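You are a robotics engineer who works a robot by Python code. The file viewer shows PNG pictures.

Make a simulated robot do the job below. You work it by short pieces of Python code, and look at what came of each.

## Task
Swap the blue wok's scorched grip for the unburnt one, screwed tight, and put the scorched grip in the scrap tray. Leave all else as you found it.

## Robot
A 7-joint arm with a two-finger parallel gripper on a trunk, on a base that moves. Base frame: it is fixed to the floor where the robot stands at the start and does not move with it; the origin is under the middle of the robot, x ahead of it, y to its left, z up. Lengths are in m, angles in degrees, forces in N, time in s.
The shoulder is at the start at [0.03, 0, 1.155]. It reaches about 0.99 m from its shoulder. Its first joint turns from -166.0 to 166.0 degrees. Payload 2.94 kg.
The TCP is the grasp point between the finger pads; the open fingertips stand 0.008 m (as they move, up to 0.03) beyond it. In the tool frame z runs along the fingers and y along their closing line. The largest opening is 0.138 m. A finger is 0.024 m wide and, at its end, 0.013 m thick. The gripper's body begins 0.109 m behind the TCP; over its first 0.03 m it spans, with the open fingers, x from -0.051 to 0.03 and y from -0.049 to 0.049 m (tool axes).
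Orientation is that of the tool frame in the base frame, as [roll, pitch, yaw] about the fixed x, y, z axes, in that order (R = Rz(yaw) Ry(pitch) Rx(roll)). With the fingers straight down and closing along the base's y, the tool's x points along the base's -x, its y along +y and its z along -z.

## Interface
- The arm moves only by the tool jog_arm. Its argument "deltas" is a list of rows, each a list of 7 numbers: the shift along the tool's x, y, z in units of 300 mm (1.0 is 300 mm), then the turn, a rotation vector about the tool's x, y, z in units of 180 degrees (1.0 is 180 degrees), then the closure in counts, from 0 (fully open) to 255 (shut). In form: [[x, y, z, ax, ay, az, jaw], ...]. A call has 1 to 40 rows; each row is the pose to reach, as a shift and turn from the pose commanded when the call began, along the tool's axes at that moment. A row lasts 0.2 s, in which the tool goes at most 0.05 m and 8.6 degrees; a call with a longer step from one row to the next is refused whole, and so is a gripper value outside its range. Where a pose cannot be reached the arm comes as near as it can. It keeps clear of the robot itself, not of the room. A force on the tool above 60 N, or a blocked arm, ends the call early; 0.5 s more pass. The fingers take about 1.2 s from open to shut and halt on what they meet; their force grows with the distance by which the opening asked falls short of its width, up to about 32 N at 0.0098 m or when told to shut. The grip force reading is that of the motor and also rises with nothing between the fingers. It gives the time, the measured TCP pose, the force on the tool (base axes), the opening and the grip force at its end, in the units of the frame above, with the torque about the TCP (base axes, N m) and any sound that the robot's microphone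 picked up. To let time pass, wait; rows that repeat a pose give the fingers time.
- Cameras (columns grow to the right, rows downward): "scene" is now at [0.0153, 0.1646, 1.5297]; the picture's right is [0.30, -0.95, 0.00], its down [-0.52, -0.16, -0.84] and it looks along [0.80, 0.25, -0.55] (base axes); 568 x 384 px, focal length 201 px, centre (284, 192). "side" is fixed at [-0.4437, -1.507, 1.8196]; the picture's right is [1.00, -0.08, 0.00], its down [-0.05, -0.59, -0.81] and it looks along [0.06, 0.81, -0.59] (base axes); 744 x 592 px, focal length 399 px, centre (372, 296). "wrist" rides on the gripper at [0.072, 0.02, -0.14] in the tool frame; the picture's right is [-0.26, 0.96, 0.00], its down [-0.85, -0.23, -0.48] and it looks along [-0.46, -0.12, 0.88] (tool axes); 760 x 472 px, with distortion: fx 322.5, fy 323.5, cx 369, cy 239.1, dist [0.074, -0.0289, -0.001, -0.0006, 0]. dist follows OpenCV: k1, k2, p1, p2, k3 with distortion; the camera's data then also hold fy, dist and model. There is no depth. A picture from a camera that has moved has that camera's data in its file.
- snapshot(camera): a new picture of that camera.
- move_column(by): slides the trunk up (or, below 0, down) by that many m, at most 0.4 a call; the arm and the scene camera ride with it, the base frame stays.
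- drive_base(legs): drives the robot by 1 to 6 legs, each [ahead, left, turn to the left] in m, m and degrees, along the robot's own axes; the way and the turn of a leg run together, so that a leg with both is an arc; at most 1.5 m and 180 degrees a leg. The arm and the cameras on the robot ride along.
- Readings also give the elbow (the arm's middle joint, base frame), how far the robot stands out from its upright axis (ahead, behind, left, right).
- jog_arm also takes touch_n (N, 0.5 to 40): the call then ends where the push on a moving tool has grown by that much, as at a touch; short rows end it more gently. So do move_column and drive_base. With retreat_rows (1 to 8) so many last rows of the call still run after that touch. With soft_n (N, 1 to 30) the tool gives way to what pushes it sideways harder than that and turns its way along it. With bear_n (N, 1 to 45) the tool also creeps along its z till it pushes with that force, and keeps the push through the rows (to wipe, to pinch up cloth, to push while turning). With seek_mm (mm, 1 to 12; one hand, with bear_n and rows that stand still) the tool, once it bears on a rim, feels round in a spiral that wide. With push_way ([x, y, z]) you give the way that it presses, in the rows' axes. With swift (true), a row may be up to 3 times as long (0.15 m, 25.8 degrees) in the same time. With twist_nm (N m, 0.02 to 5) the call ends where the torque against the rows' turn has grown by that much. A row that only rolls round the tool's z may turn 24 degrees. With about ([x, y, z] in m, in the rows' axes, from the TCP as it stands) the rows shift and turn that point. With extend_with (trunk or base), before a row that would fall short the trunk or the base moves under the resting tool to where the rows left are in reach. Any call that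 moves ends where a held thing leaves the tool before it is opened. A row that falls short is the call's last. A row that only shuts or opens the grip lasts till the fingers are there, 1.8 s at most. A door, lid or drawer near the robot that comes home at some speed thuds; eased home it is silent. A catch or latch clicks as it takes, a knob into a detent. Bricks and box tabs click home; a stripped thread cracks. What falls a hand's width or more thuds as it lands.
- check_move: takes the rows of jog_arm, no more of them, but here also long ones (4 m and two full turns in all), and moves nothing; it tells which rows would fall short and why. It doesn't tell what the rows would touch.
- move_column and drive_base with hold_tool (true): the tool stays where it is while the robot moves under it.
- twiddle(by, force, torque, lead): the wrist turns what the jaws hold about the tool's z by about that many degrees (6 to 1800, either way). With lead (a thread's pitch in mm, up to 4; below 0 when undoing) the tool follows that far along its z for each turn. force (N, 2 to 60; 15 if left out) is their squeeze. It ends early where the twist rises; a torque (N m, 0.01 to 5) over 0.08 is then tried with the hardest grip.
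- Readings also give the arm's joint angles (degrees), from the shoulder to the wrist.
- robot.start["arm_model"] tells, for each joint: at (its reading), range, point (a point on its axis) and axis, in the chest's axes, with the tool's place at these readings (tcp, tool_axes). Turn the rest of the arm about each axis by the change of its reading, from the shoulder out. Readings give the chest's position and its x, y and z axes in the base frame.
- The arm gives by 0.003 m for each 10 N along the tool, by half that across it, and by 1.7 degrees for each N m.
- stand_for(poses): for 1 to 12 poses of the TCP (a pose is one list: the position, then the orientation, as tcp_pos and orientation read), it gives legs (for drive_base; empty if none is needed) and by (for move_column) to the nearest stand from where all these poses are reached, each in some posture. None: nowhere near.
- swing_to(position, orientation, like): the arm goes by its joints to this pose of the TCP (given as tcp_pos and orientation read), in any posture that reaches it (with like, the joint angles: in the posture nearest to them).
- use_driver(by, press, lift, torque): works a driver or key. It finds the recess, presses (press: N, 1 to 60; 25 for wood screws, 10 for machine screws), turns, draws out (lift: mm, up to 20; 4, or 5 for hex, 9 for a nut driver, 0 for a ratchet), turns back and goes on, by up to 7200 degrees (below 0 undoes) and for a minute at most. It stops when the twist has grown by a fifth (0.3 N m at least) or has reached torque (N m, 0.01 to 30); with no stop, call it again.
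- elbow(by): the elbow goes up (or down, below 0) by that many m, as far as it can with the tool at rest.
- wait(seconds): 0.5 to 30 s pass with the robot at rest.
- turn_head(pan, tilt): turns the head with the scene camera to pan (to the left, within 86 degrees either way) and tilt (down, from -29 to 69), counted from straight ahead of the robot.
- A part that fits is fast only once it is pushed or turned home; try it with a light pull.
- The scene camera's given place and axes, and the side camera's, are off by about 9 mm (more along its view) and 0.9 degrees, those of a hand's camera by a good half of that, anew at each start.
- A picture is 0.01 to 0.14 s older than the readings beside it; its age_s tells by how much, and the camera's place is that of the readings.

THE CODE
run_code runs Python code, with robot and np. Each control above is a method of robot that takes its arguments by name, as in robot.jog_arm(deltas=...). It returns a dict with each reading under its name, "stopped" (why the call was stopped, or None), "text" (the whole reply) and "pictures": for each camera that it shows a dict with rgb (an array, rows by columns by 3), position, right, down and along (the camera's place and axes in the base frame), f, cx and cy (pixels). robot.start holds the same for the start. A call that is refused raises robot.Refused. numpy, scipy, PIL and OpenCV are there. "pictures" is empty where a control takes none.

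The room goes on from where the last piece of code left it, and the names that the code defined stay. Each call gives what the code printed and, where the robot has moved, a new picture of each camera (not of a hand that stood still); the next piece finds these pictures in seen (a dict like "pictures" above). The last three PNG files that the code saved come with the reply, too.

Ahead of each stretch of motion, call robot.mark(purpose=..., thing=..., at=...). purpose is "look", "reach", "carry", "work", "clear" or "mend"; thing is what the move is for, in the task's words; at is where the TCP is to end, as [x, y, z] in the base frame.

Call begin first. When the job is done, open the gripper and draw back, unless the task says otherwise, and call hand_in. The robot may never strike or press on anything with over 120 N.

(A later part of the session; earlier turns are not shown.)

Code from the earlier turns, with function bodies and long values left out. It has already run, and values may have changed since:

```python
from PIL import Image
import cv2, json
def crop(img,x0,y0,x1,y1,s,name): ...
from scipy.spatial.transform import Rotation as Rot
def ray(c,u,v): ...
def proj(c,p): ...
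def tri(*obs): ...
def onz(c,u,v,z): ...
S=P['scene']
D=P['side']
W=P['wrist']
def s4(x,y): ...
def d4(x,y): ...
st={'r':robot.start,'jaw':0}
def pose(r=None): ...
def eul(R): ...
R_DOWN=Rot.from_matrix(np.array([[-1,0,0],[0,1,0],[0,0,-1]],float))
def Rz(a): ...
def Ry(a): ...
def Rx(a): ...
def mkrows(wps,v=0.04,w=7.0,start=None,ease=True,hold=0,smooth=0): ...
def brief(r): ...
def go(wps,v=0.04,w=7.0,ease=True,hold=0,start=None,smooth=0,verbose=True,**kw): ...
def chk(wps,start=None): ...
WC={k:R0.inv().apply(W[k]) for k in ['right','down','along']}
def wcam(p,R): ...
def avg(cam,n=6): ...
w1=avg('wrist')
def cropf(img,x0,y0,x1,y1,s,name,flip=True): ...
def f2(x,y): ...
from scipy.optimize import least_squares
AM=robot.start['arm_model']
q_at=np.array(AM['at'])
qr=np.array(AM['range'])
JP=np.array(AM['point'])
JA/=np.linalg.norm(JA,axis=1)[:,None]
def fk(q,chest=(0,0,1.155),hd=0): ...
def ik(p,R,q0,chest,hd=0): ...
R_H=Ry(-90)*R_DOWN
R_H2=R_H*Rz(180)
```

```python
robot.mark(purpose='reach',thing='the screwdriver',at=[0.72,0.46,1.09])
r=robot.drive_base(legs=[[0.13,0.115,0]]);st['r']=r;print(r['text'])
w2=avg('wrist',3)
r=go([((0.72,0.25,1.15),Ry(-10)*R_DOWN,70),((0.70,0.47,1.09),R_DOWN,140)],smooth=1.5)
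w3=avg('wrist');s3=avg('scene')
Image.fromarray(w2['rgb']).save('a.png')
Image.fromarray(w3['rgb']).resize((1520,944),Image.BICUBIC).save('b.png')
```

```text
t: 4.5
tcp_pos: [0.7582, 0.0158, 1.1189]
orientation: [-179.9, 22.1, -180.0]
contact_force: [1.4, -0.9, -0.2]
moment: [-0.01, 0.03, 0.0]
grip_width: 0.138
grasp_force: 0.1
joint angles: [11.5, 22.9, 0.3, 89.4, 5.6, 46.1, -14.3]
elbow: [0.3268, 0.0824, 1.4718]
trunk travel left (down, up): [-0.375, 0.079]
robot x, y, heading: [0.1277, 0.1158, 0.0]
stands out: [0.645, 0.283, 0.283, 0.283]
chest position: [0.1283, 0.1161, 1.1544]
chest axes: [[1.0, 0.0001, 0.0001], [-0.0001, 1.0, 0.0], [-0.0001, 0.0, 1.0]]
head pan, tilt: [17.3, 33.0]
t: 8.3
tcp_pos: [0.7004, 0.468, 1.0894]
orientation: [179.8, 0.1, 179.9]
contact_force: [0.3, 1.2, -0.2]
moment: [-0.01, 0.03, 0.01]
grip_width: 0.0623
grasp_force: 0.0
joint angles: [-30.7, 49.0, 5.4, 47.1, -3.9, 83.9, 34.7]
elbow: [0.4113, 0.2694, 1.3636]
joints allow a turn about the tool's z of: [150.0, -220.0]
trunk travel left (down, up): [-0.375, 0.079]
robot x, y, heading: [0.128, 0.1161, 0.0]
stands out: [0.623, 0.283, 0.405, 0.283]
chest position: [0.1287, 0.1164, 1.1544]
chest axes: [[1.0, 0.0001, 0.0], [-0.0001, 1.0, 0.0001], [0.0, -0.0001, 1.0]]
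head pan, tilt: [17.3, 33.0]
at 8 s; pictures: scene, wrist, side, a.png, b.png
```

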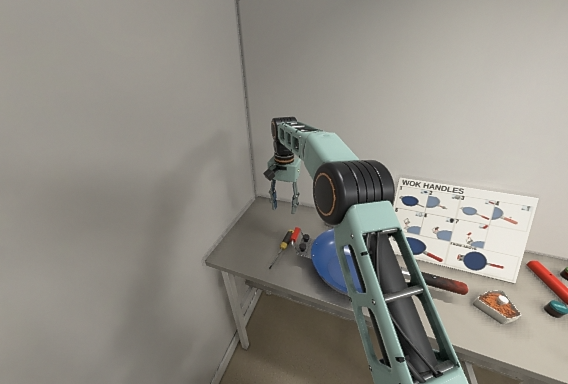

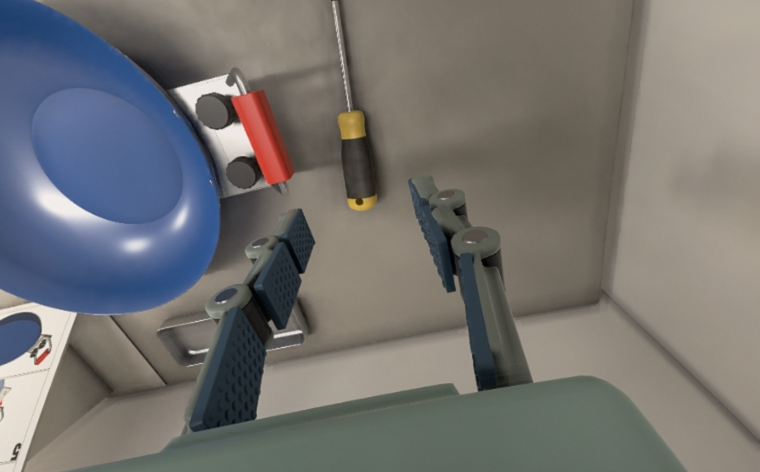

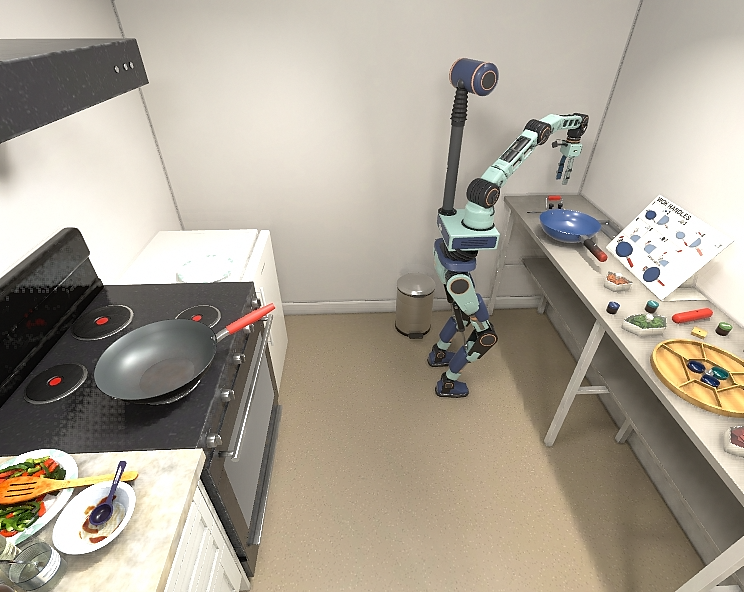

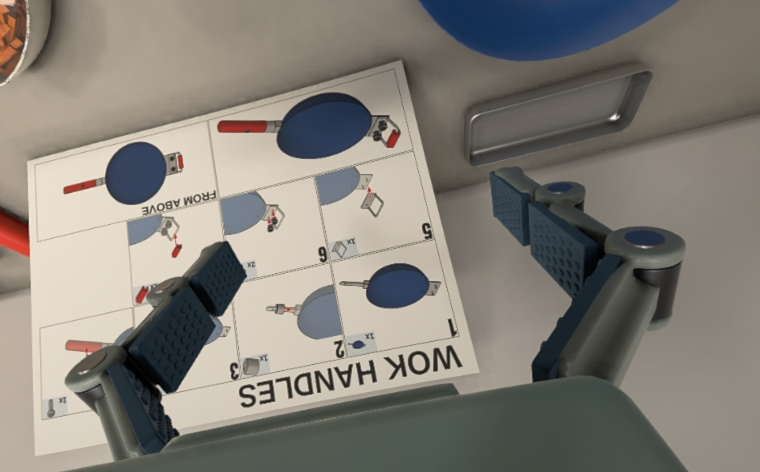

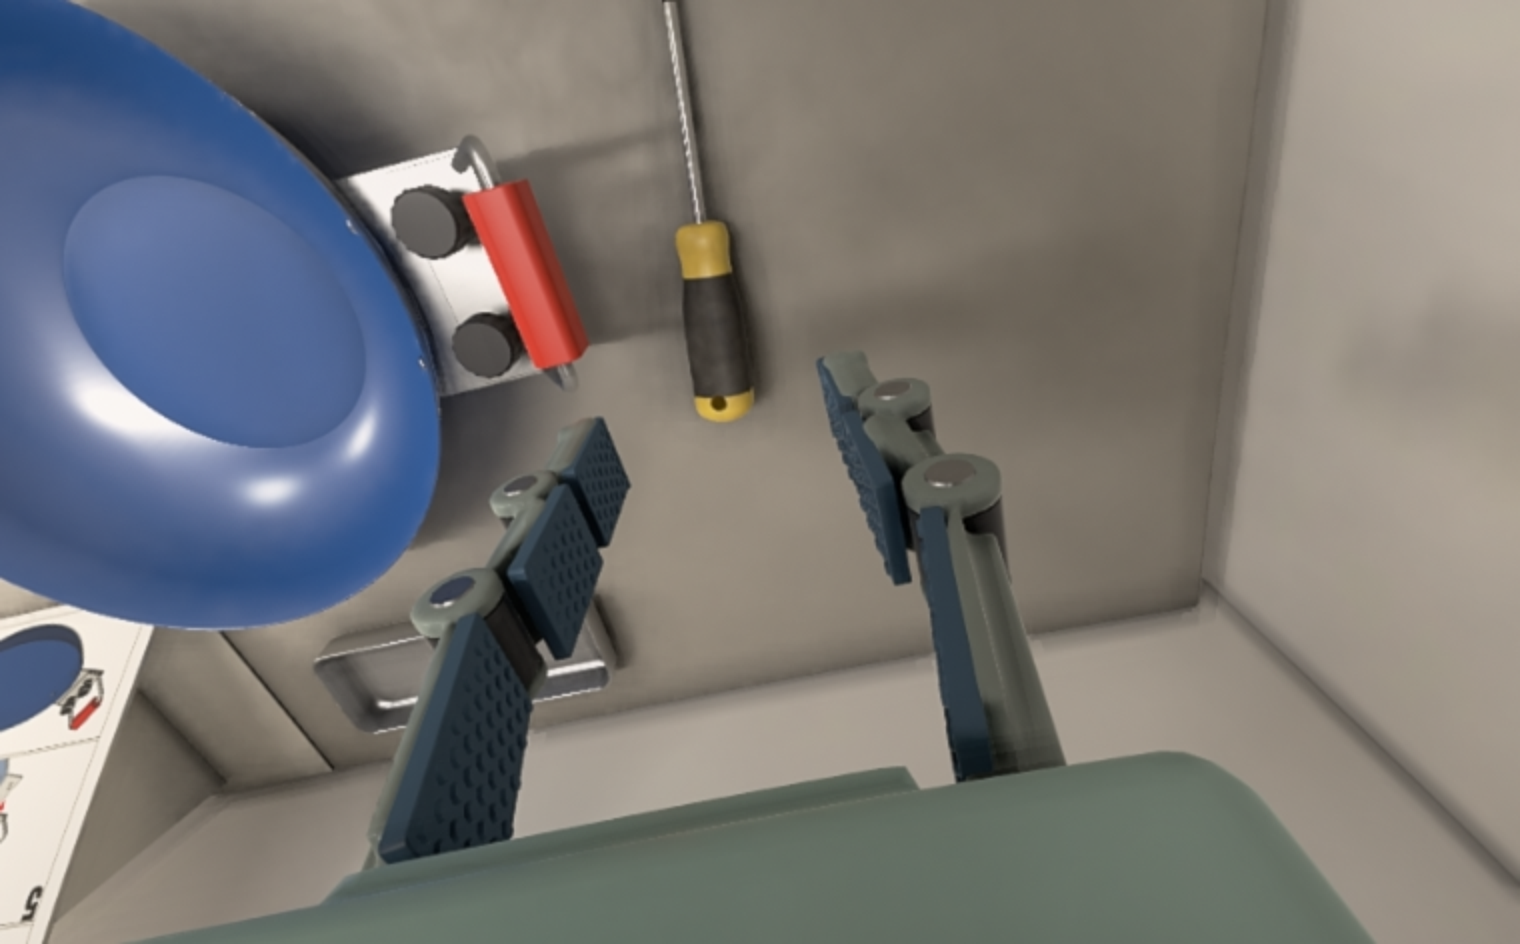

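```python
crop(w3['rgb'],280,0,440,230,4,'a.png')
crop(s3['rgb'],240,200,340,290,10,'b.png')
crop(w2['rgb'],380,30,680,190,4,'c.png')
print('sheet bl',tri((w2,402,60),f2(498,667)))
print('sheet br',tri((w2,27,160),f2(1112,516),(W,374,380.7)))
print('tray corner',tri((w2,652,68),(w3,0,0))[0]*0)
for z in (0.885,0.895):
    print(z,[onz(w3,u,v,z) for u,v in [(335,1),(350,111),(353,137),(362,198),(363,211)]])
    print([onz(w3,u,v,z) for u,v in [(342,155),(373,153)]])
```

```text
sheet bl (array([0.7871, 0.0666, 0.8792]), [0.001, 0.001])
sheet br (array([ 0.7748, -0.351 ,  0.8812]), [0.0013, 0.0021, 0.0032])
tray corner [0. 0. 0.]
0.885 [array([0.5799, 0.4731, 0.885 ]), array([0.6649, 0.4604, 0.885 ]), array([0.6892, 0.4562, 0.885 ]), array([0.7556, 0.4471, 0.885 ]), array([0.7712, 0.4439, 0.885 ])]
[array([0.7037, 0.4398, 0.885 ]), array([0.7103, 0.472 , 0.885 ])]
0.895 [array([0.5813, 0.4736, 0.895 ]), array([0.6638, 0.4613, 0.895 ]), array([0.6875, 0.4572, 0.895 ]), array([0.7519, 0.4483, 0.895 ]), array([0.7671, 0.4452, 0.895 ])]
[array([0.7015, 0.4412, 0.895 ]), array([0.7079, 0.4725, 0.895 ])]
at 8 s; pictures: a.png, b.png, c.png
```

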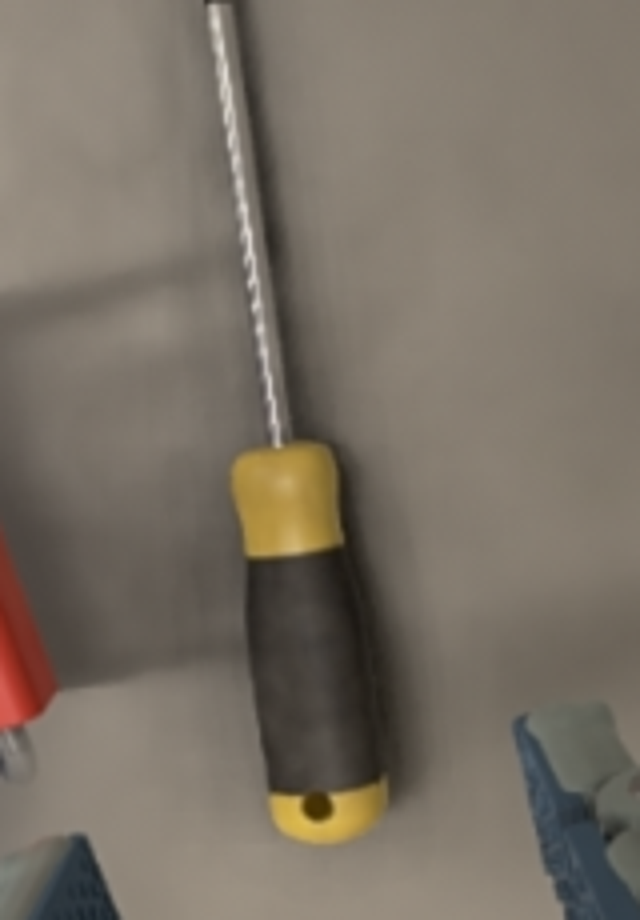

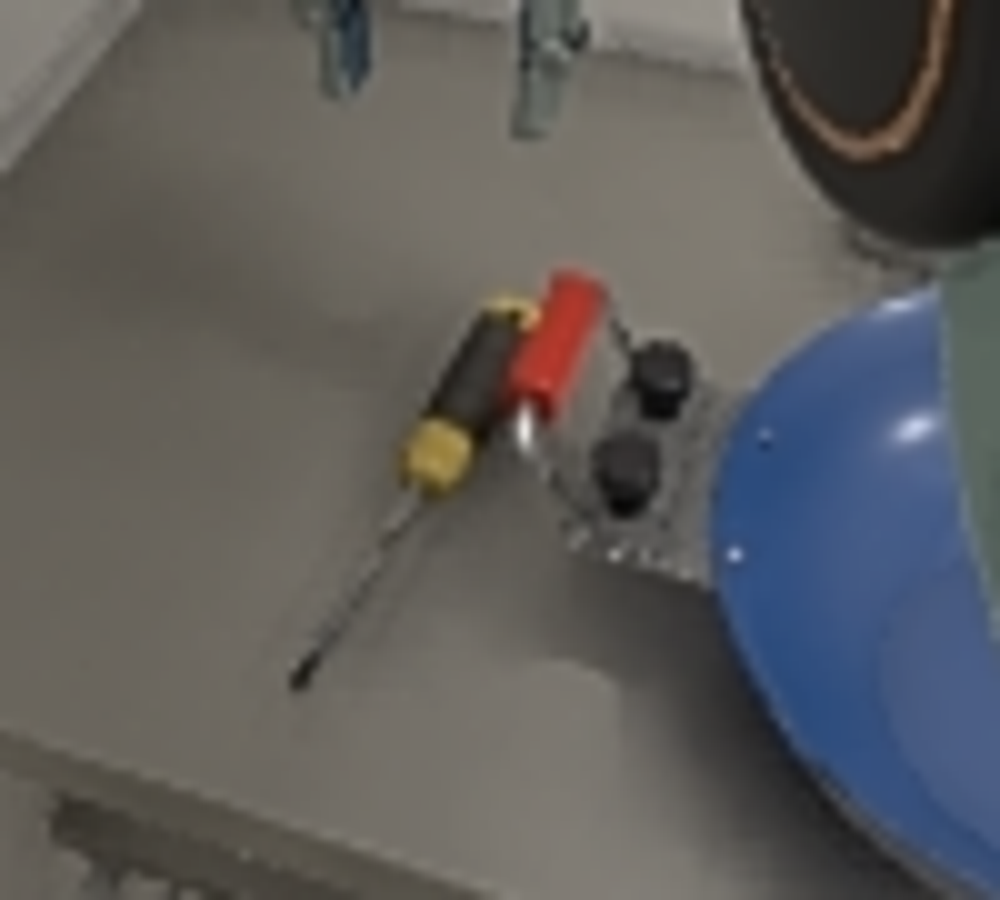

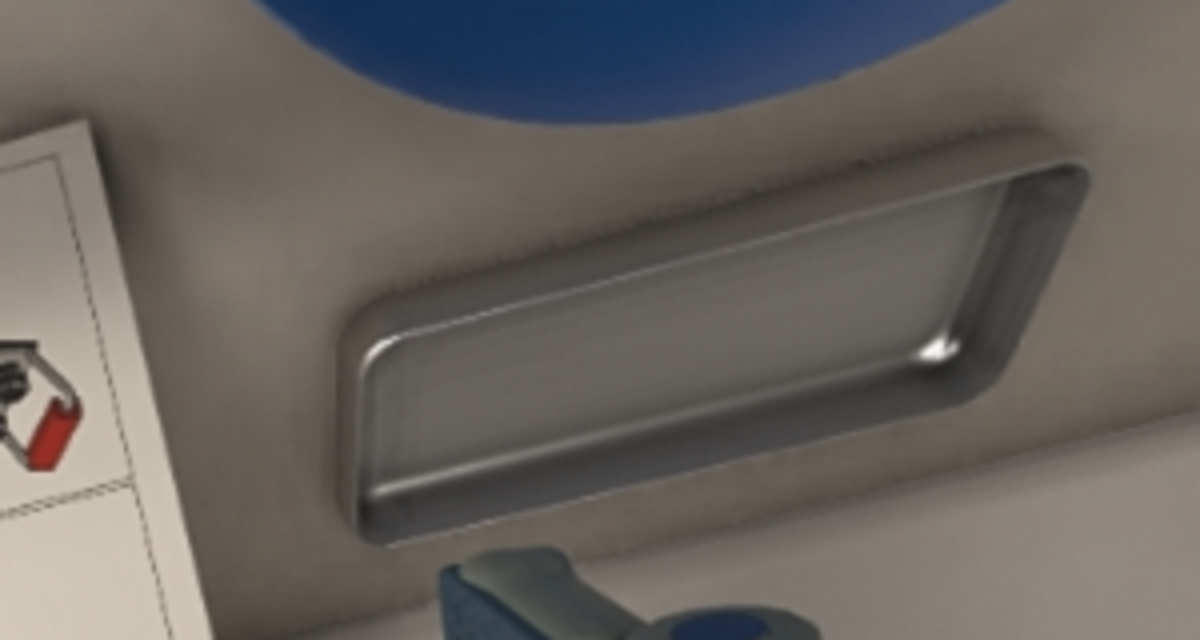

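```python
def s10(x,y):return (s3,240+x/10,200+y/10)
print('sleeve near',tri((w3,249,94),s10(533,395),d4(236,153)))
print('sleeve far',tri((w3,280,180),s10(582,285),d4(278,151)))
print('butt',tri((w3,362,206),s10(512,310)),'collar',tri((w3,351,122),s10(440,455)))
for z in (1.0,1.01,1.02): print([onz(w3,u,v,z) for u,v in [(264,90),(294,175),(287,193)]])
crop(w3['rgb'],195,160,520,340,4,'a.png')
crop(w2['rgb'],130,225,270,345,8,'b.png')
crop(w2['rgb'],475,155,700,305,6,'c.png')
```

```text
sleeve near (array([0.6319, 0.4043, 1.0024]), [0.0082, 0.0056, 0.0031])
sleeve far (array([0.6883, 0.4013, 1.0039]), [0.0079, 0.0064, 0.0021])
butt (array([0.7558, 0.4441, 0.9165]), [0.0052, 0.0052]) collar (array([0.6749, 0.4539, 0.9098]), [0.0074, 0.0074])
[array([0.6271, 0.4205, 1.    ]), array([0.6833, 0.4181, 1.    ]), array([0.6948, 0.4079, 1.    ])]
[array([0.6271, 0.4234, 1.01  ]), array([0.6809, 0.4211, 1.01  ]), array([0.6919, 0.4115, 1.01  ])]
[array([0.6272, 0.4264, 1.02  ]), array([0.6785, 0.4242, 1.02  ]), array([0.689, 0.415, 1.02 ])]
at 8 s; pictures: a.png, b.png, c.png
```

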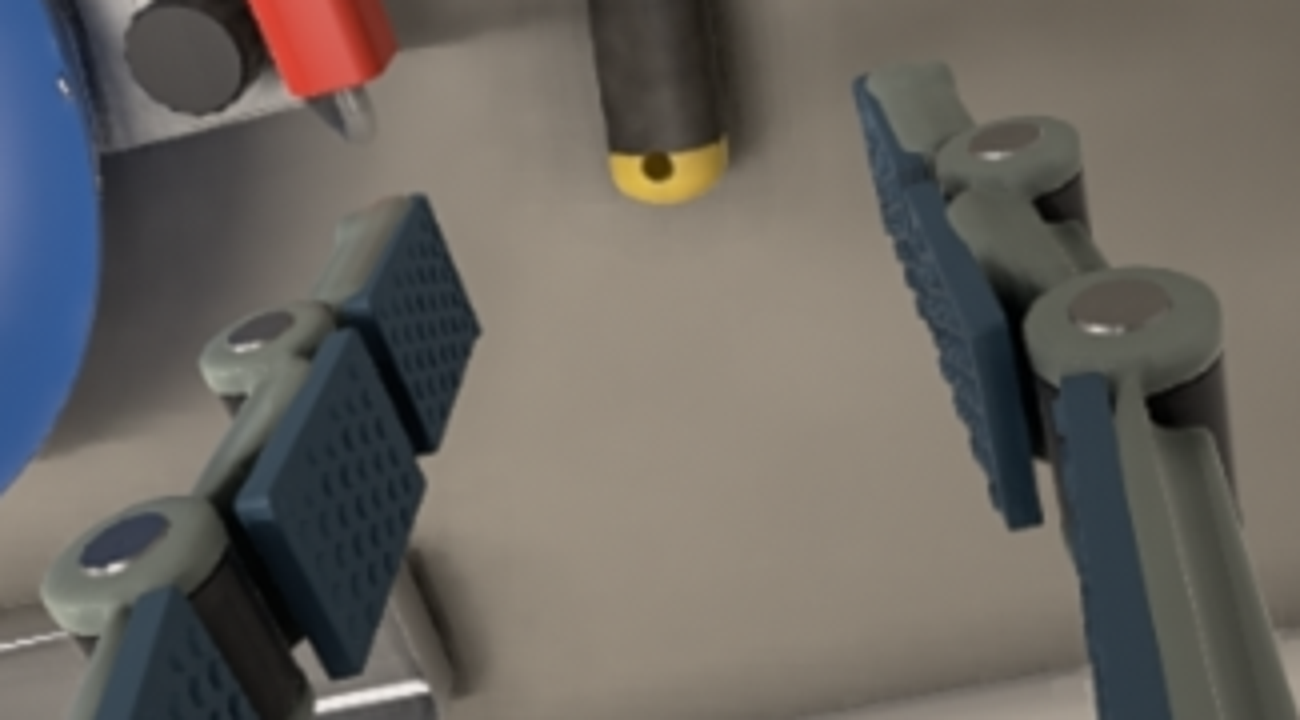

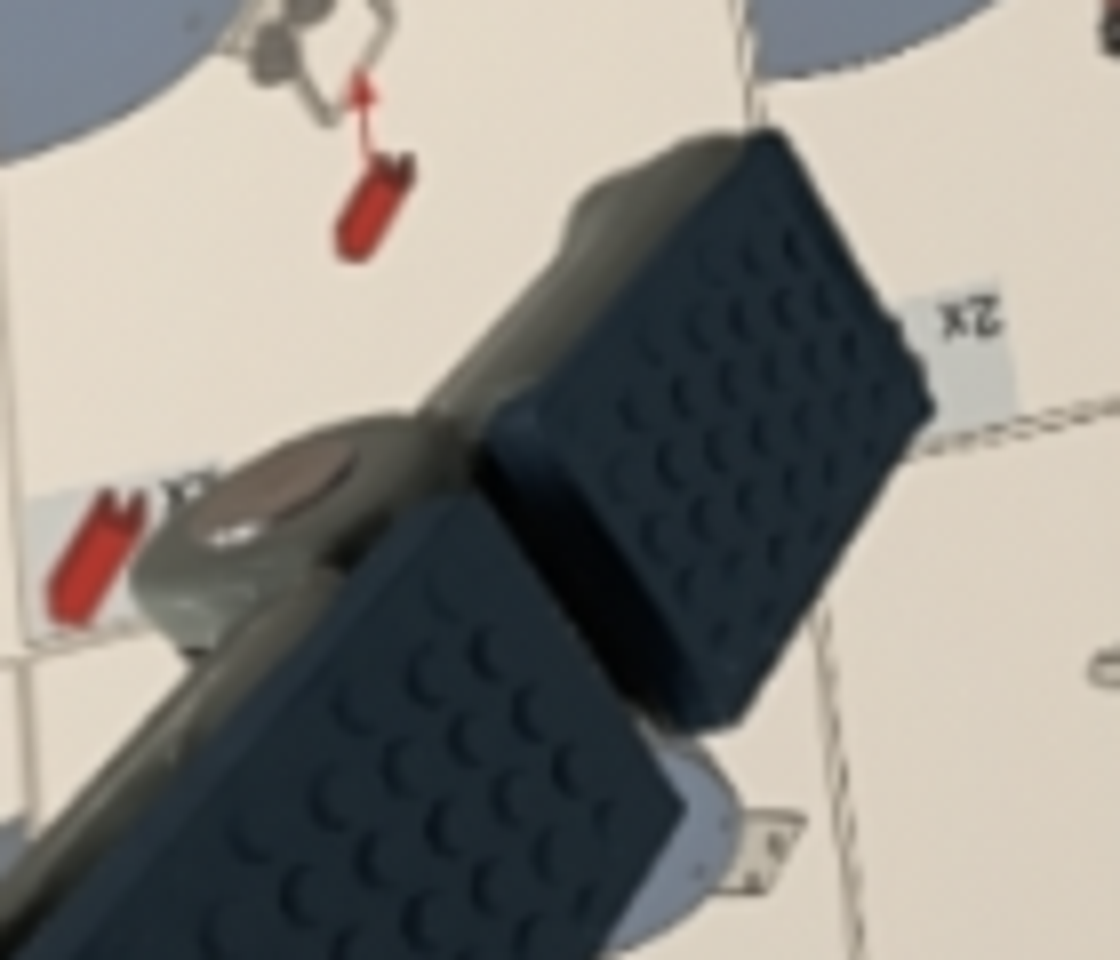

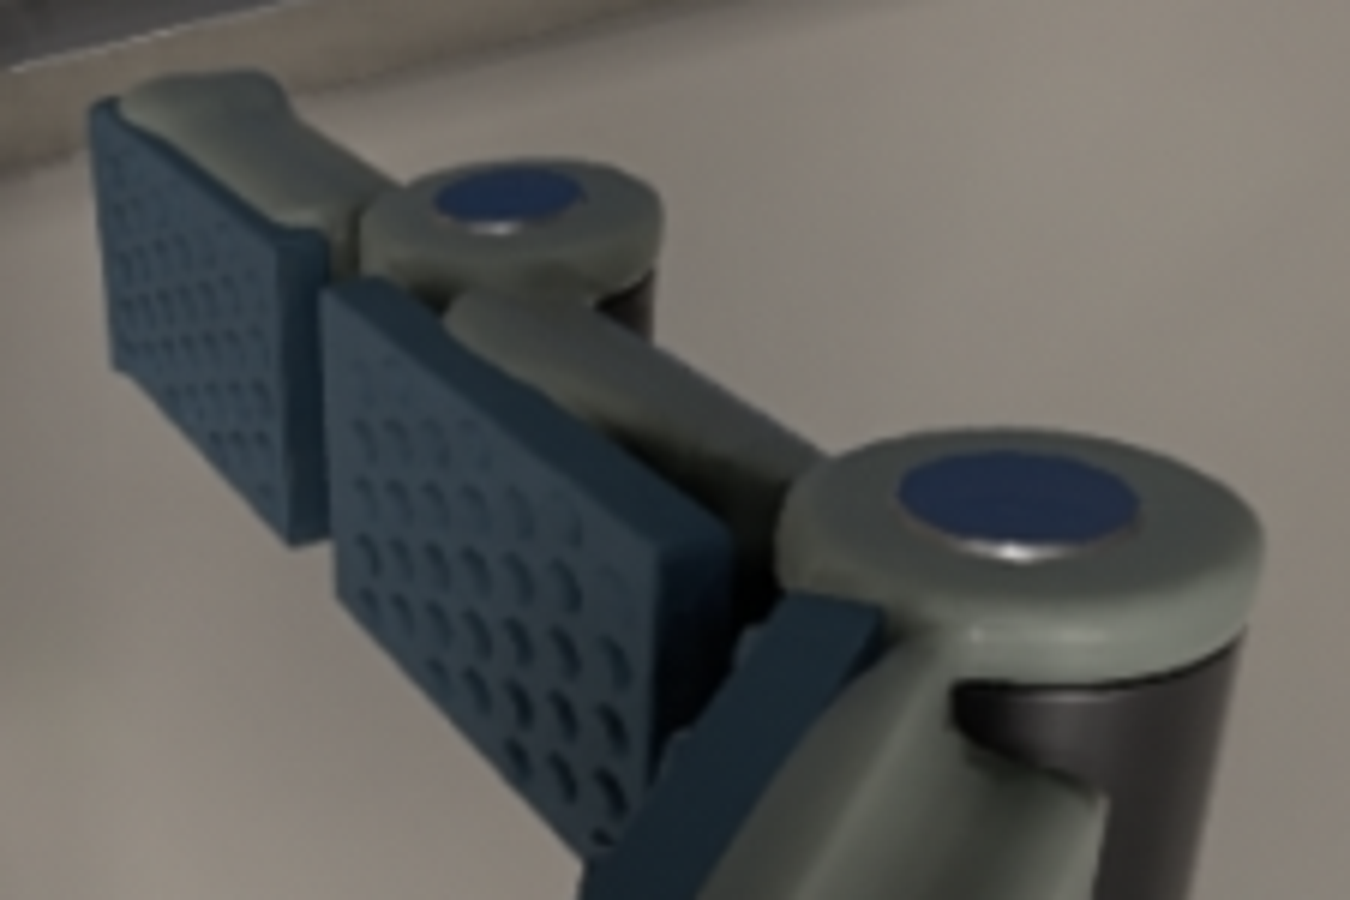

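```python
KW=np.array([[322.5,0,369.0],[0,323.5,239.1],[0,0,1]]);DW=np.array(W['dist'])
Rc0=Rot.from_matrix(np.array([WC['right'],WC['down'],WC['along']]).T); pc0=WC['position'].copy()
print(pc0,Rc0.as_matrix())
for c,r_ in [(w3,st['r'])]:
    p,R=pose(r_);print(R.inv().apply(c['position']-p),R.inv().apply([c['right'],c['down'],c['along']]))
def camR(c): return Rot.from_matrix(np.array([c['right'],c['down'],c['along']]).T)
def pj(q): # camera-frame points -> px
    q=np.atleast_2d(q);x=q[:,0]/q[:,2];y=q[:,1]/q[:,2];r2=x*x+y*y
    k=1+DW[0]*r2+DW[1]*r2*r2
    xd=x*k+2*DW[2]*x*y+DW[3]*(r2+2*x*x);yd=y*k+DW[2]*(r2+2*y*y)+2*DW[3]*x*y
    return np.stack([xd*322.5+369,yd*323.5+239.1],1)
pcN=np.array([0.072,0.02,-0.14])
def fing_res(e,x):
    Rc=Rc0*Rot.from_rotvec(e[3:6]);pc=pcN+Rc0.apply(e[:3])
    P_=lambda p:pj(Rc.inv().apply(np.array(p)-pc))[0]
    hw,zt,zb,zt2=x[:4];o=0.069;o2=0.0623/2;res=[]
    for p,uv in [((hw,-o,zt),(226.9,241.3)),((-hw,-o,zt),(246.9,276.0)),((hw,-o,zb),(196.9,280)),((-hw,-o,zb),(222.75,315.25)),
                 ((hw,o,zt),(490,173.7)),((-hw,o,zt),(493.8,216.3)),((hw,o,zb),(520.8,197.5)),((-hw,o,zb),(523.3,246.2)),
                 ((hw,-o2,zt2),(301.3,209)),((-hw,-o2,zt2),(315.5,242.5)),((hw,o2,zt2),(408.3,181.3))]:
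        res+=list((P_(p)-uv)/1.0)
    px,dy,dz=x[4:7]
    for p,uv in [((px,o+dy,zt+dz),(560,187.5)),((px,-o-dy,zt+dz),(164.1,285.6)),((px,o2+dy,zt2+dz),(446.3,194.5)),((px,-o2-dy,zt2+dz),(260.5,242.5))]:
        res+=list((P_(p)-uv)/0.7)
    res+=[(zt-0.008)/0.001,(hw-0.012)/0.001]
    return res
x0=[0.012,0.008,-0.02,0.028,0.014,0.012,-0.03]
s=least_squares(lambda z:np.r_[fing_res(z[:6],z[6:]),z[:3]/0.003,z[3:6]/0.006],np.r_[np.zeros(6),x0],x_scale=0.001)
print(s.x,s.fun.round(1));print(Rc0.apply(s.x[:3]),np.degrees(s.x[3:6]))
```

```text
[ 0.073   0.0184 -0.1394] [[-0.2607 -0.849  -0.4595]
 [ 0.9654 -0.2305 -0.1219]
 [-0.0025 -0.4754  0.8798]]
[ 0.0719  0.021  -0.1405] [[-0.2601  0.9657  0.0003]
 [-0.8496 -0.2286 -0.4753]
 [-0.4589 -0.1239  0.8798]]
[ 0.0038  0.001  -0.0033  0.0019  0.0039  0.0069  0.0113  0.0084 -0.0248
  0.0283  0.0128  0.0136 -0.0352] [-0.   0.4 -1.  -0.2  0.7 -1.7 -0.5  1.4  0.8 -0.5  0.9 -1.3 -0.9  0.9
 -0.6  1.1  0.3  0.2 -0.3  0.  -0.2 -0.3  0.3 -0.4  0.1 -0.  -0.   0.6
  0.3 -0.2  0.4 -0.7  1.3  0.3 -1.1  0.3  0.6  1.1]
[-0.0003  0.0038 -0.0033] [0.1062 0.2208 0.3941]
at 8 s; pictures: none, as the robot has not moved
```

```python
E=s.x[:6].copy()
def fix(c,e=None):
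    e=E if e is None else e
    R=camR(c);d=dict(c);d['position']=np.array(c['position'])+R.apply(e[:3]);M=(R*Rot.from_rotvec(e[3:6])).as_matrix()
    d['right'],d['down'],d['along']=M[:,0],M[:,1],M[:,2];return d
print('sheet bl',tri((fix(w2),402,60),(fix(w1),511,138.5)))
print('sheet br',tri((fix(w2),27,160),(fix(w1),204,214),(fix(W),374,380.7)))
c=fix(w3)
for z in (0.897,):
    A=[onz(c,u,v,z) for u,v in [(335,1),(350.5,111),(353.5,138),(362,198),(363,211)]];print(A)
print([onz(c,u,v,1.01) for u,v in [(264,90),(294,175),(287,193)]])
d=A[0]-A[3];print(np.degrees(np.arctan2(d[1],d[0])))
for u,v in [(20,316),(330,244),(600,183),(750,148)]: print('edge',onz(fix(W),u,v,0.882))
print('side wall',onz(c,633,0,0.882),onz(c,601,295,0.882))
```

```text
sheet bl (array([0.7857, 0.0727, 0.8842]), [0.0012, 0.0012])
sheet br (array([ 0.7742, -0.3458,  0.8819]), [0.0006, 0.0018, 0.0014])
[array([0.5814, 0.4798, 0.897 ]), array([0.6643, 0.4676, 0.897 ]), array([0.6889, 0.4632, 0.897 ]), array([0.7524, 0.4538, 0.897 ]), array([0.7676, 0.4506, 0.897 ])]
[array([0.6272, 0.4279, 1.01  ]), array([0.6816, 0.4254, 1.01  ]), array([0.6927, 0.4155, 1.01  ])]
171.33811445522804
edge [ 0.4753 -0.819   0.882 ]
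edge [ 0.483  -0.3317  0.882 ]
edge [0.4921 0.0236 0.882 ]
edge [0.4952 0.1887 0.882 ]
side wall [0.6491 0.7267 0.882 ] [0.9775 0.7209 0.882 ]
at 8 s; pictures: none, as the robot has not moved
```

```python
Rg=Rz(-8.7)*R_DOWN; pg=np.array([0.732,0.4568,0.916])
robot.mark(purpose='reach',thing='the screwdriver',at=list(pg))
r=go([((0.732,0.459,1.03),Rg,155),((0.732,0.4568,0.94),Rg,160)],v=0.03,smooth=0.7)
w4=avg('wrist',3)
c=fix(w4)
im=cv2.resize(w4['rgb'],None,fx=2,fy=2,interpolation=cv2.INTER_CUBIC)
for t in np.linspace(-0.035,0.165,9):
    q=proj(c,np.array([0.732,0.4568,0.8975])+t*np.array([np.cos(np.radians(171.3)),np.sin(np.radians(171.3)),0]))[0]
    cv2.circle(im,(int(q[0]*2),int(q[1]*2)),3,(0,255,0),-1)
Image.fromarray(im).save('a.png')
```

```text
t: 10.5
tcp_pos: [0.7326, 0.4585, 0.9429]
orientation: [-179.7, -0.1, 171.4]
contact_force: [0.0, 0.7, 0.2]
moment: [0.03, 0.02, -0.03]
grip_width: 0.0515
grasp_force: 0.0
joint angles: [-29.6, 60.4, 3.2, 50.0, -3.1, 70.0, 40.9]
elbow: [0.4461, 0.2823, 1.3039]
joints allow a turn about the tool's z of: [140.0, -230.0]
trunk travel left (down, up): [-0.375, 0.079]
robot x, y, heading: [0.128, 0.1161, 0.0]
stands out: [0.657, 0.283, 0.395, 0.283]
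chest position: [0.1286, 0.1164, 1.1544]
chest axes: [[1.0, 0.0, 0.0], [0.0, 1.0, 0.0], [0.0, 0.0, 1.0]]
head pan, tilt: [17.3, 33.0]
at 11 s; pictures: scene, wrist, side, a.png
```

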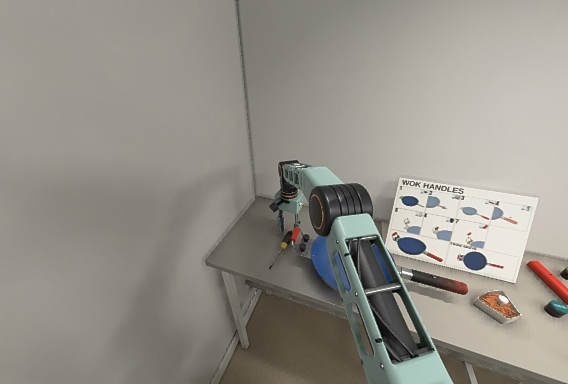

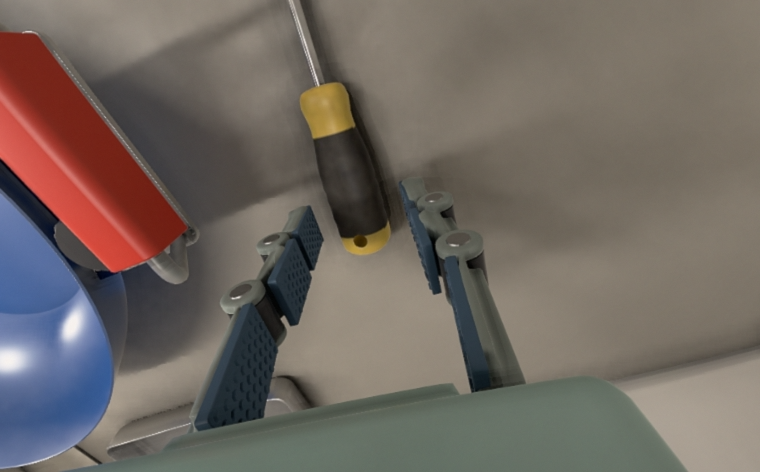

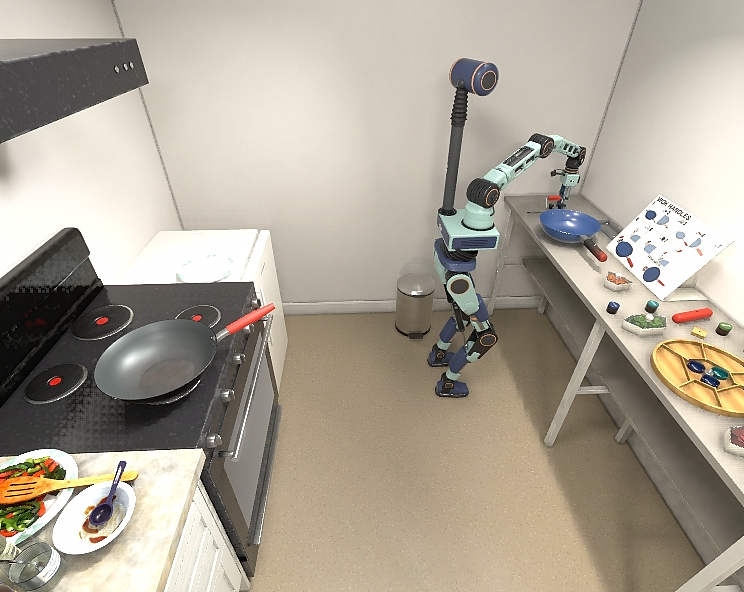

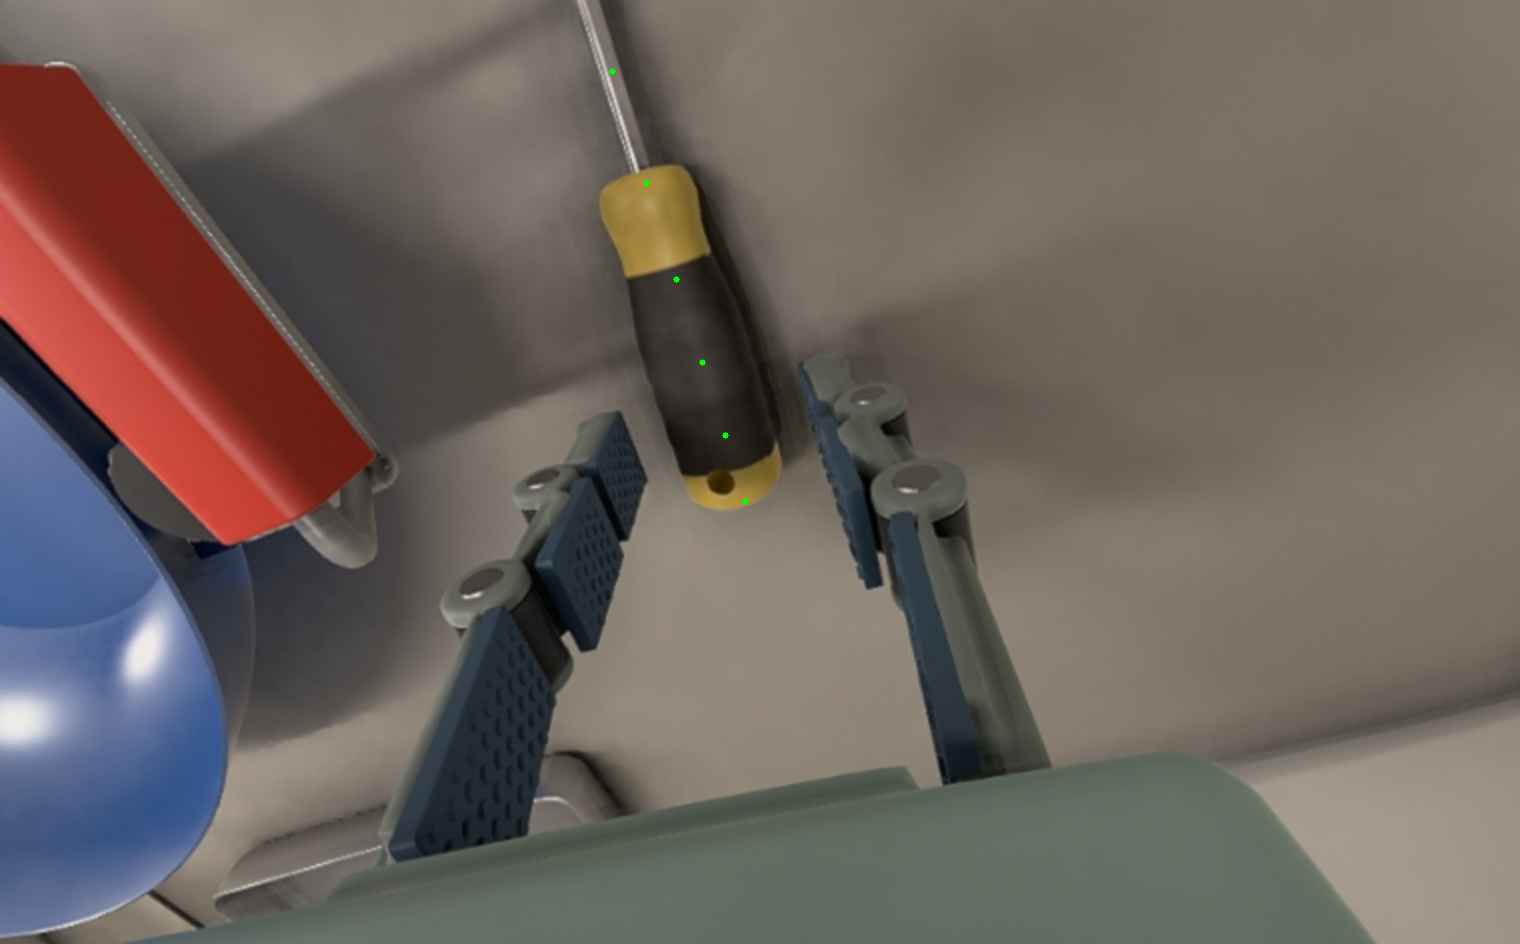

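```python
def campose(c):
    R=camR(c)*RcN.inv();return np.array(c['position'])-R.apply(pcN),R
al=np.array([-0.46,-0.124,0.88]);al/=np.linalg.norm(al);ri=np.array([-0.2610,0.9653,0]);ri-=al*(ri@al);ri/=np.linalg.norm(ri)
RcN=Rot.from_matrix(np.array([ri,np.cross(al,ri),al]).T)
for c_ in (W,w1,w2,w3,w4): p,R=campose(c_);print(p,eul(R))
print('hole',tri((fix(w3),280+317/4,806/4),(fix(w4),360.3,241.3)))
print('collar line',tri((fix(w3),280+246/4,556/4),(fix(w4),313.5,138)),tri((fix(w3),280+343/4,545/4),(fix(w4),354.5,126)))
print([onz(fix(w4),u,v,0.8975) for u,v in [(293.5,0),(320,85),(334,132),(365,232)]])
print([onz(fix(w4),u,v,0.8975) for u,v in [(323,181),(376,169)]])
```

```text
[ 0.3546 -0.2463  1.1365] [179.9702  -0.0117 179.9087]
[ 0.6303 -0.1016  1.1191] [-179.7105   21.8766  179.9116]
[0.7581 0.0156 1.1188] [-179.955    21.9794  179.9249]
[0.7004 0.469  1.0898] [179.8235   0.0414 179.9483]
[0.7318 0.4587 0.9422] [-179.6367   -0.1562  171.3016]
hole (array([0.7477, 0.4519, 0.9168]), [0.0005, 0.0005])
collar line (array([0.6852, 0.4523, 0.9053]), [0.0, 0.0]) (array([0.6869, 0.4764, 0.9172]), [0.0001, 0.0001])
[array([0.629 , 0.4719, 0.8975]), array([0.6643, 0.4664, 0.8975]), array([0.6878, 0.4625, 0.8975]), array([0.7516, 0.4525, 0.8975])]
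[array([0.7101, 0.4436, 0.8975]), array([0.7164, 0.4756, 0.8975])]
at 11 s; pictures: none, as the robot has not moved
```

```python
def hold_rows(jaw,n=1): return [[0,0,0,0,0,0,float(jaw)]]*n
def grip(jaw,n=1,verbose=True):
    r=robot.jog_arm(deltas=hold_rows(jaw,n));st['r']=r;st['jaw']=jaw
    if verbose: brief(r)
    return r
pg=np.array([0.731,0.456,0.9185])
r=go([(pg,Rg,165)],v=0.012,ease=False,touch_n=5,verbose=False);brief(r)
if not r['stopped']:
    r=grip(255)
w5=avg('wrist',3)
```

```text
{'t': 12.2, 'stopped': None, 'tcp_pos': [0.7312, 0.4559, 0.9163], 'orientation': [179.7, -0.1, 171.4], 'contact_force': [-0.2, 0.1, 0.3], 'moment': [0.02, 0.0, -0.01], 'grip_width': 0.0489, 'grasp_force': 0.0, 'joint angles': [-29.2, 61.0, 3.3, 53.0, -2.9, 66.0, 40.6], 'robot x, y, heading': [0.128, 0.1161, 0.0], 'chest position': [0.1286, 0.1164, 1.1544]}
{'t': 12.9, 'stopped': None, 'tcp_pos': [0.7312, 0.456, 0.9163], 'orientation': [179.7, -0.1, 171.4], 'contact_force': [0.2, -0.9, -0.6], 'moment': [0.03, -0.01, -0.01], 'grip_width': 0.0337, 'grasp_force': 31.6, 'joint angles': [-29.2, 61.0, 3.3, 53.0, -2.9, 65.9, 40.6], 'robot x, y, heading': [0.128, 0.1161, 0.0], 'chest position': [0.1286, 0.1164, 1.1544]}
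at 13 s; pictures: scene, wrist, side
```

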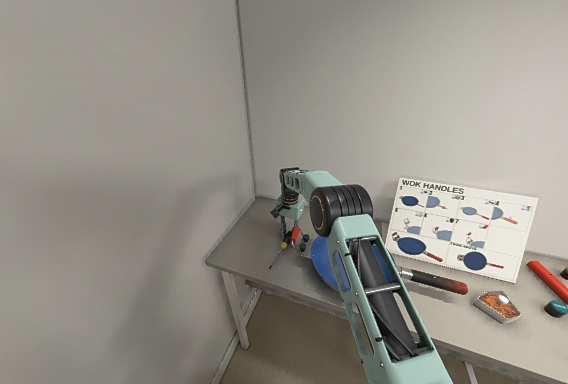

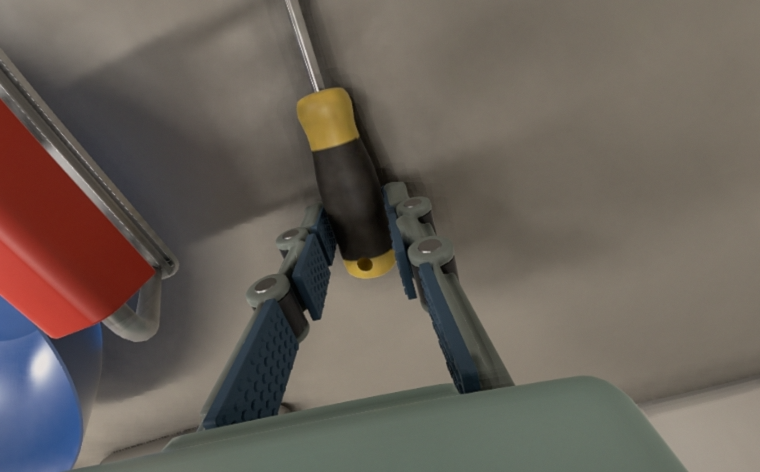

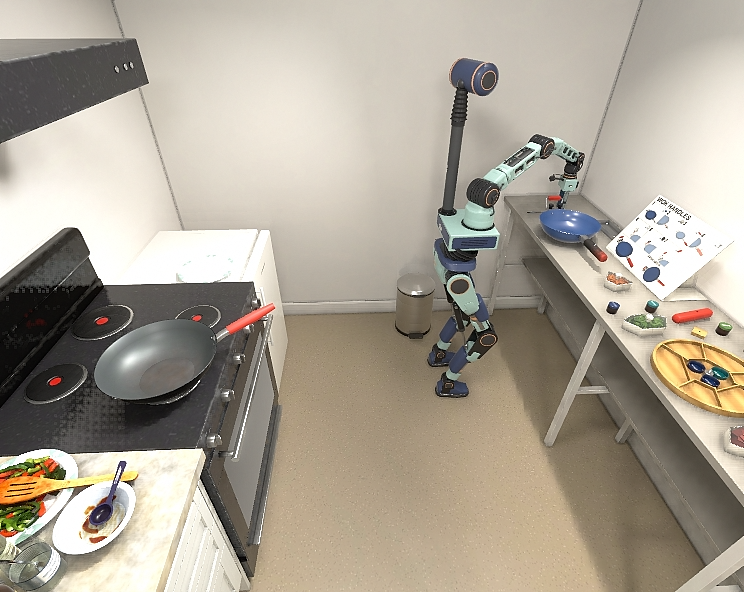

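```python
HOME_DRV=(np.array([0.7312,0.456,0.9163]),Rz(-8.6)*R_DOWN)
robot.mark(purpose='carry',thing='the screwdriver, to the bench edge to take it from behind',at=[0.513,0.52,0.917])
wps=[((0.728,0.475,0.99),Rg,255),((0.68,0.53,1.06),Rz(30)*R_DOWN,255),((0.60,0.56,1.07),Rz(90)*R_DOWN,255),((0.54,0.54,1.06),Rz(150)*R_DOWN,255),((0.515,0.52,0.97),Rz(179.9)*R_DOWN,255)]
rows=mkrows(wps,0.035,7.5,smooth=1.5);print(len(rows));print(robot.check_move(deltas=rows)['text'])
r=go(wps,0.035,7.5,smooth=1.5)
w6=avg('wrist',3)
```

```text
30
would fall short: row 28, 29, 30 (row 28: joint 7 at its end (1 is at the shoulder); short by 0.001 m and 18.0 degrees; another posture of the arm reaches the last pose; with extend_with the robot looks for a place from which the rows are in reach)
t: 19.3
tcp_pos: [0.5134, 0.5212, 0.9694]
orientation: [179.8, 0.1, -0.2]
contact_force: [0.3, -0.2, -0.5]
moment: [-0.01, 0.07, -0.01]
grip_width: 0.0331
grasp_force: 31.3
joint angles: [-22.3, 42.0, 38.7, 91.0, -29.7, 57.8, -109.6]
elbow: [0.3945, 0.2356, 1.4029]
joints allow a turn about the tool's z of: [340.0, -80.0]
trunk travel left (down, up): [-0.375, 0.079]
robot x, y, heading: [0.128, 0.1161, 0.0]
stands out: [0.482, 0.283, 0.454, 0.283]
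chest position: [0.1287, 0.1165, 1.1544]
chest axes: [[1.0, 0.0001, 0.0], [-0.0001, 1.0, -0.0001], [0.0, 0.0001, 1.0]]
head pan, tilt: [17.3, 33.0]
at 19 s; pictures: scene, wrist, side
```

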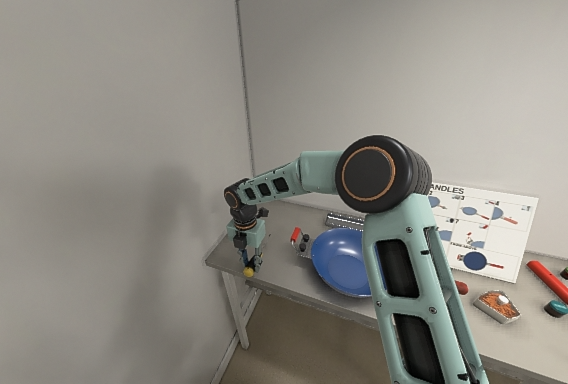

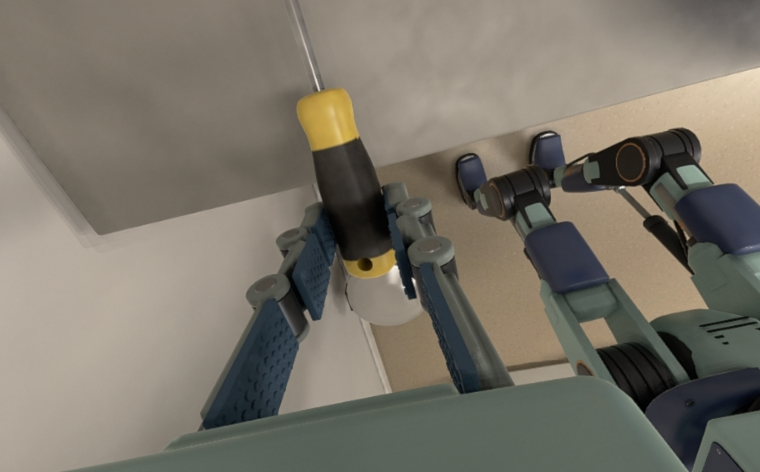

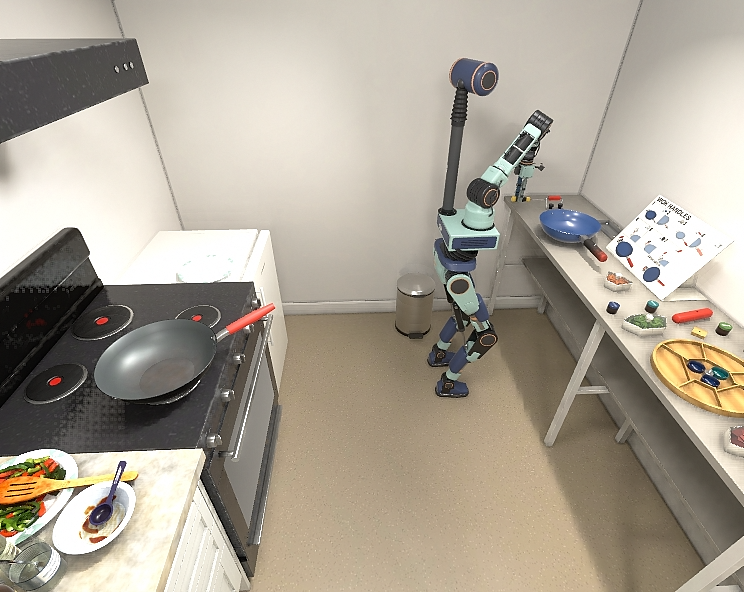

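```python
for u,v in [(101,234),(312,184),(381,167),(600,108),(759,68)]: print(onz(fix(w6),u,v,0.883))
# driver axis in the tool frame from w6
p,R=campose(w6)
for u,v in [(292,0),(319,90),(337,145),(368,255)]:
    print(R.inv().apply(onz(fix(w6),u,v,p[2]-0.016)-p))
crop(w6['rgb'],250,0,470,330,4,'a.png')
```

```text
[0.5266 0.7253 0.883 ]
[0.5214 0.5571 0.883 ]
[0.5198 0.505  0.883 ]
[0.5167 0.3591 0.883 ]
[0.5136 0.2666 0.883 ]
[0.0987 0.0012 0.0159]
[0.0667 0.0006 0.0159]
[0.0422 0.0009 0.016 ]
[-0.0213 -0.0012  0.016 ]
at 19 s; pictures: a.png
```

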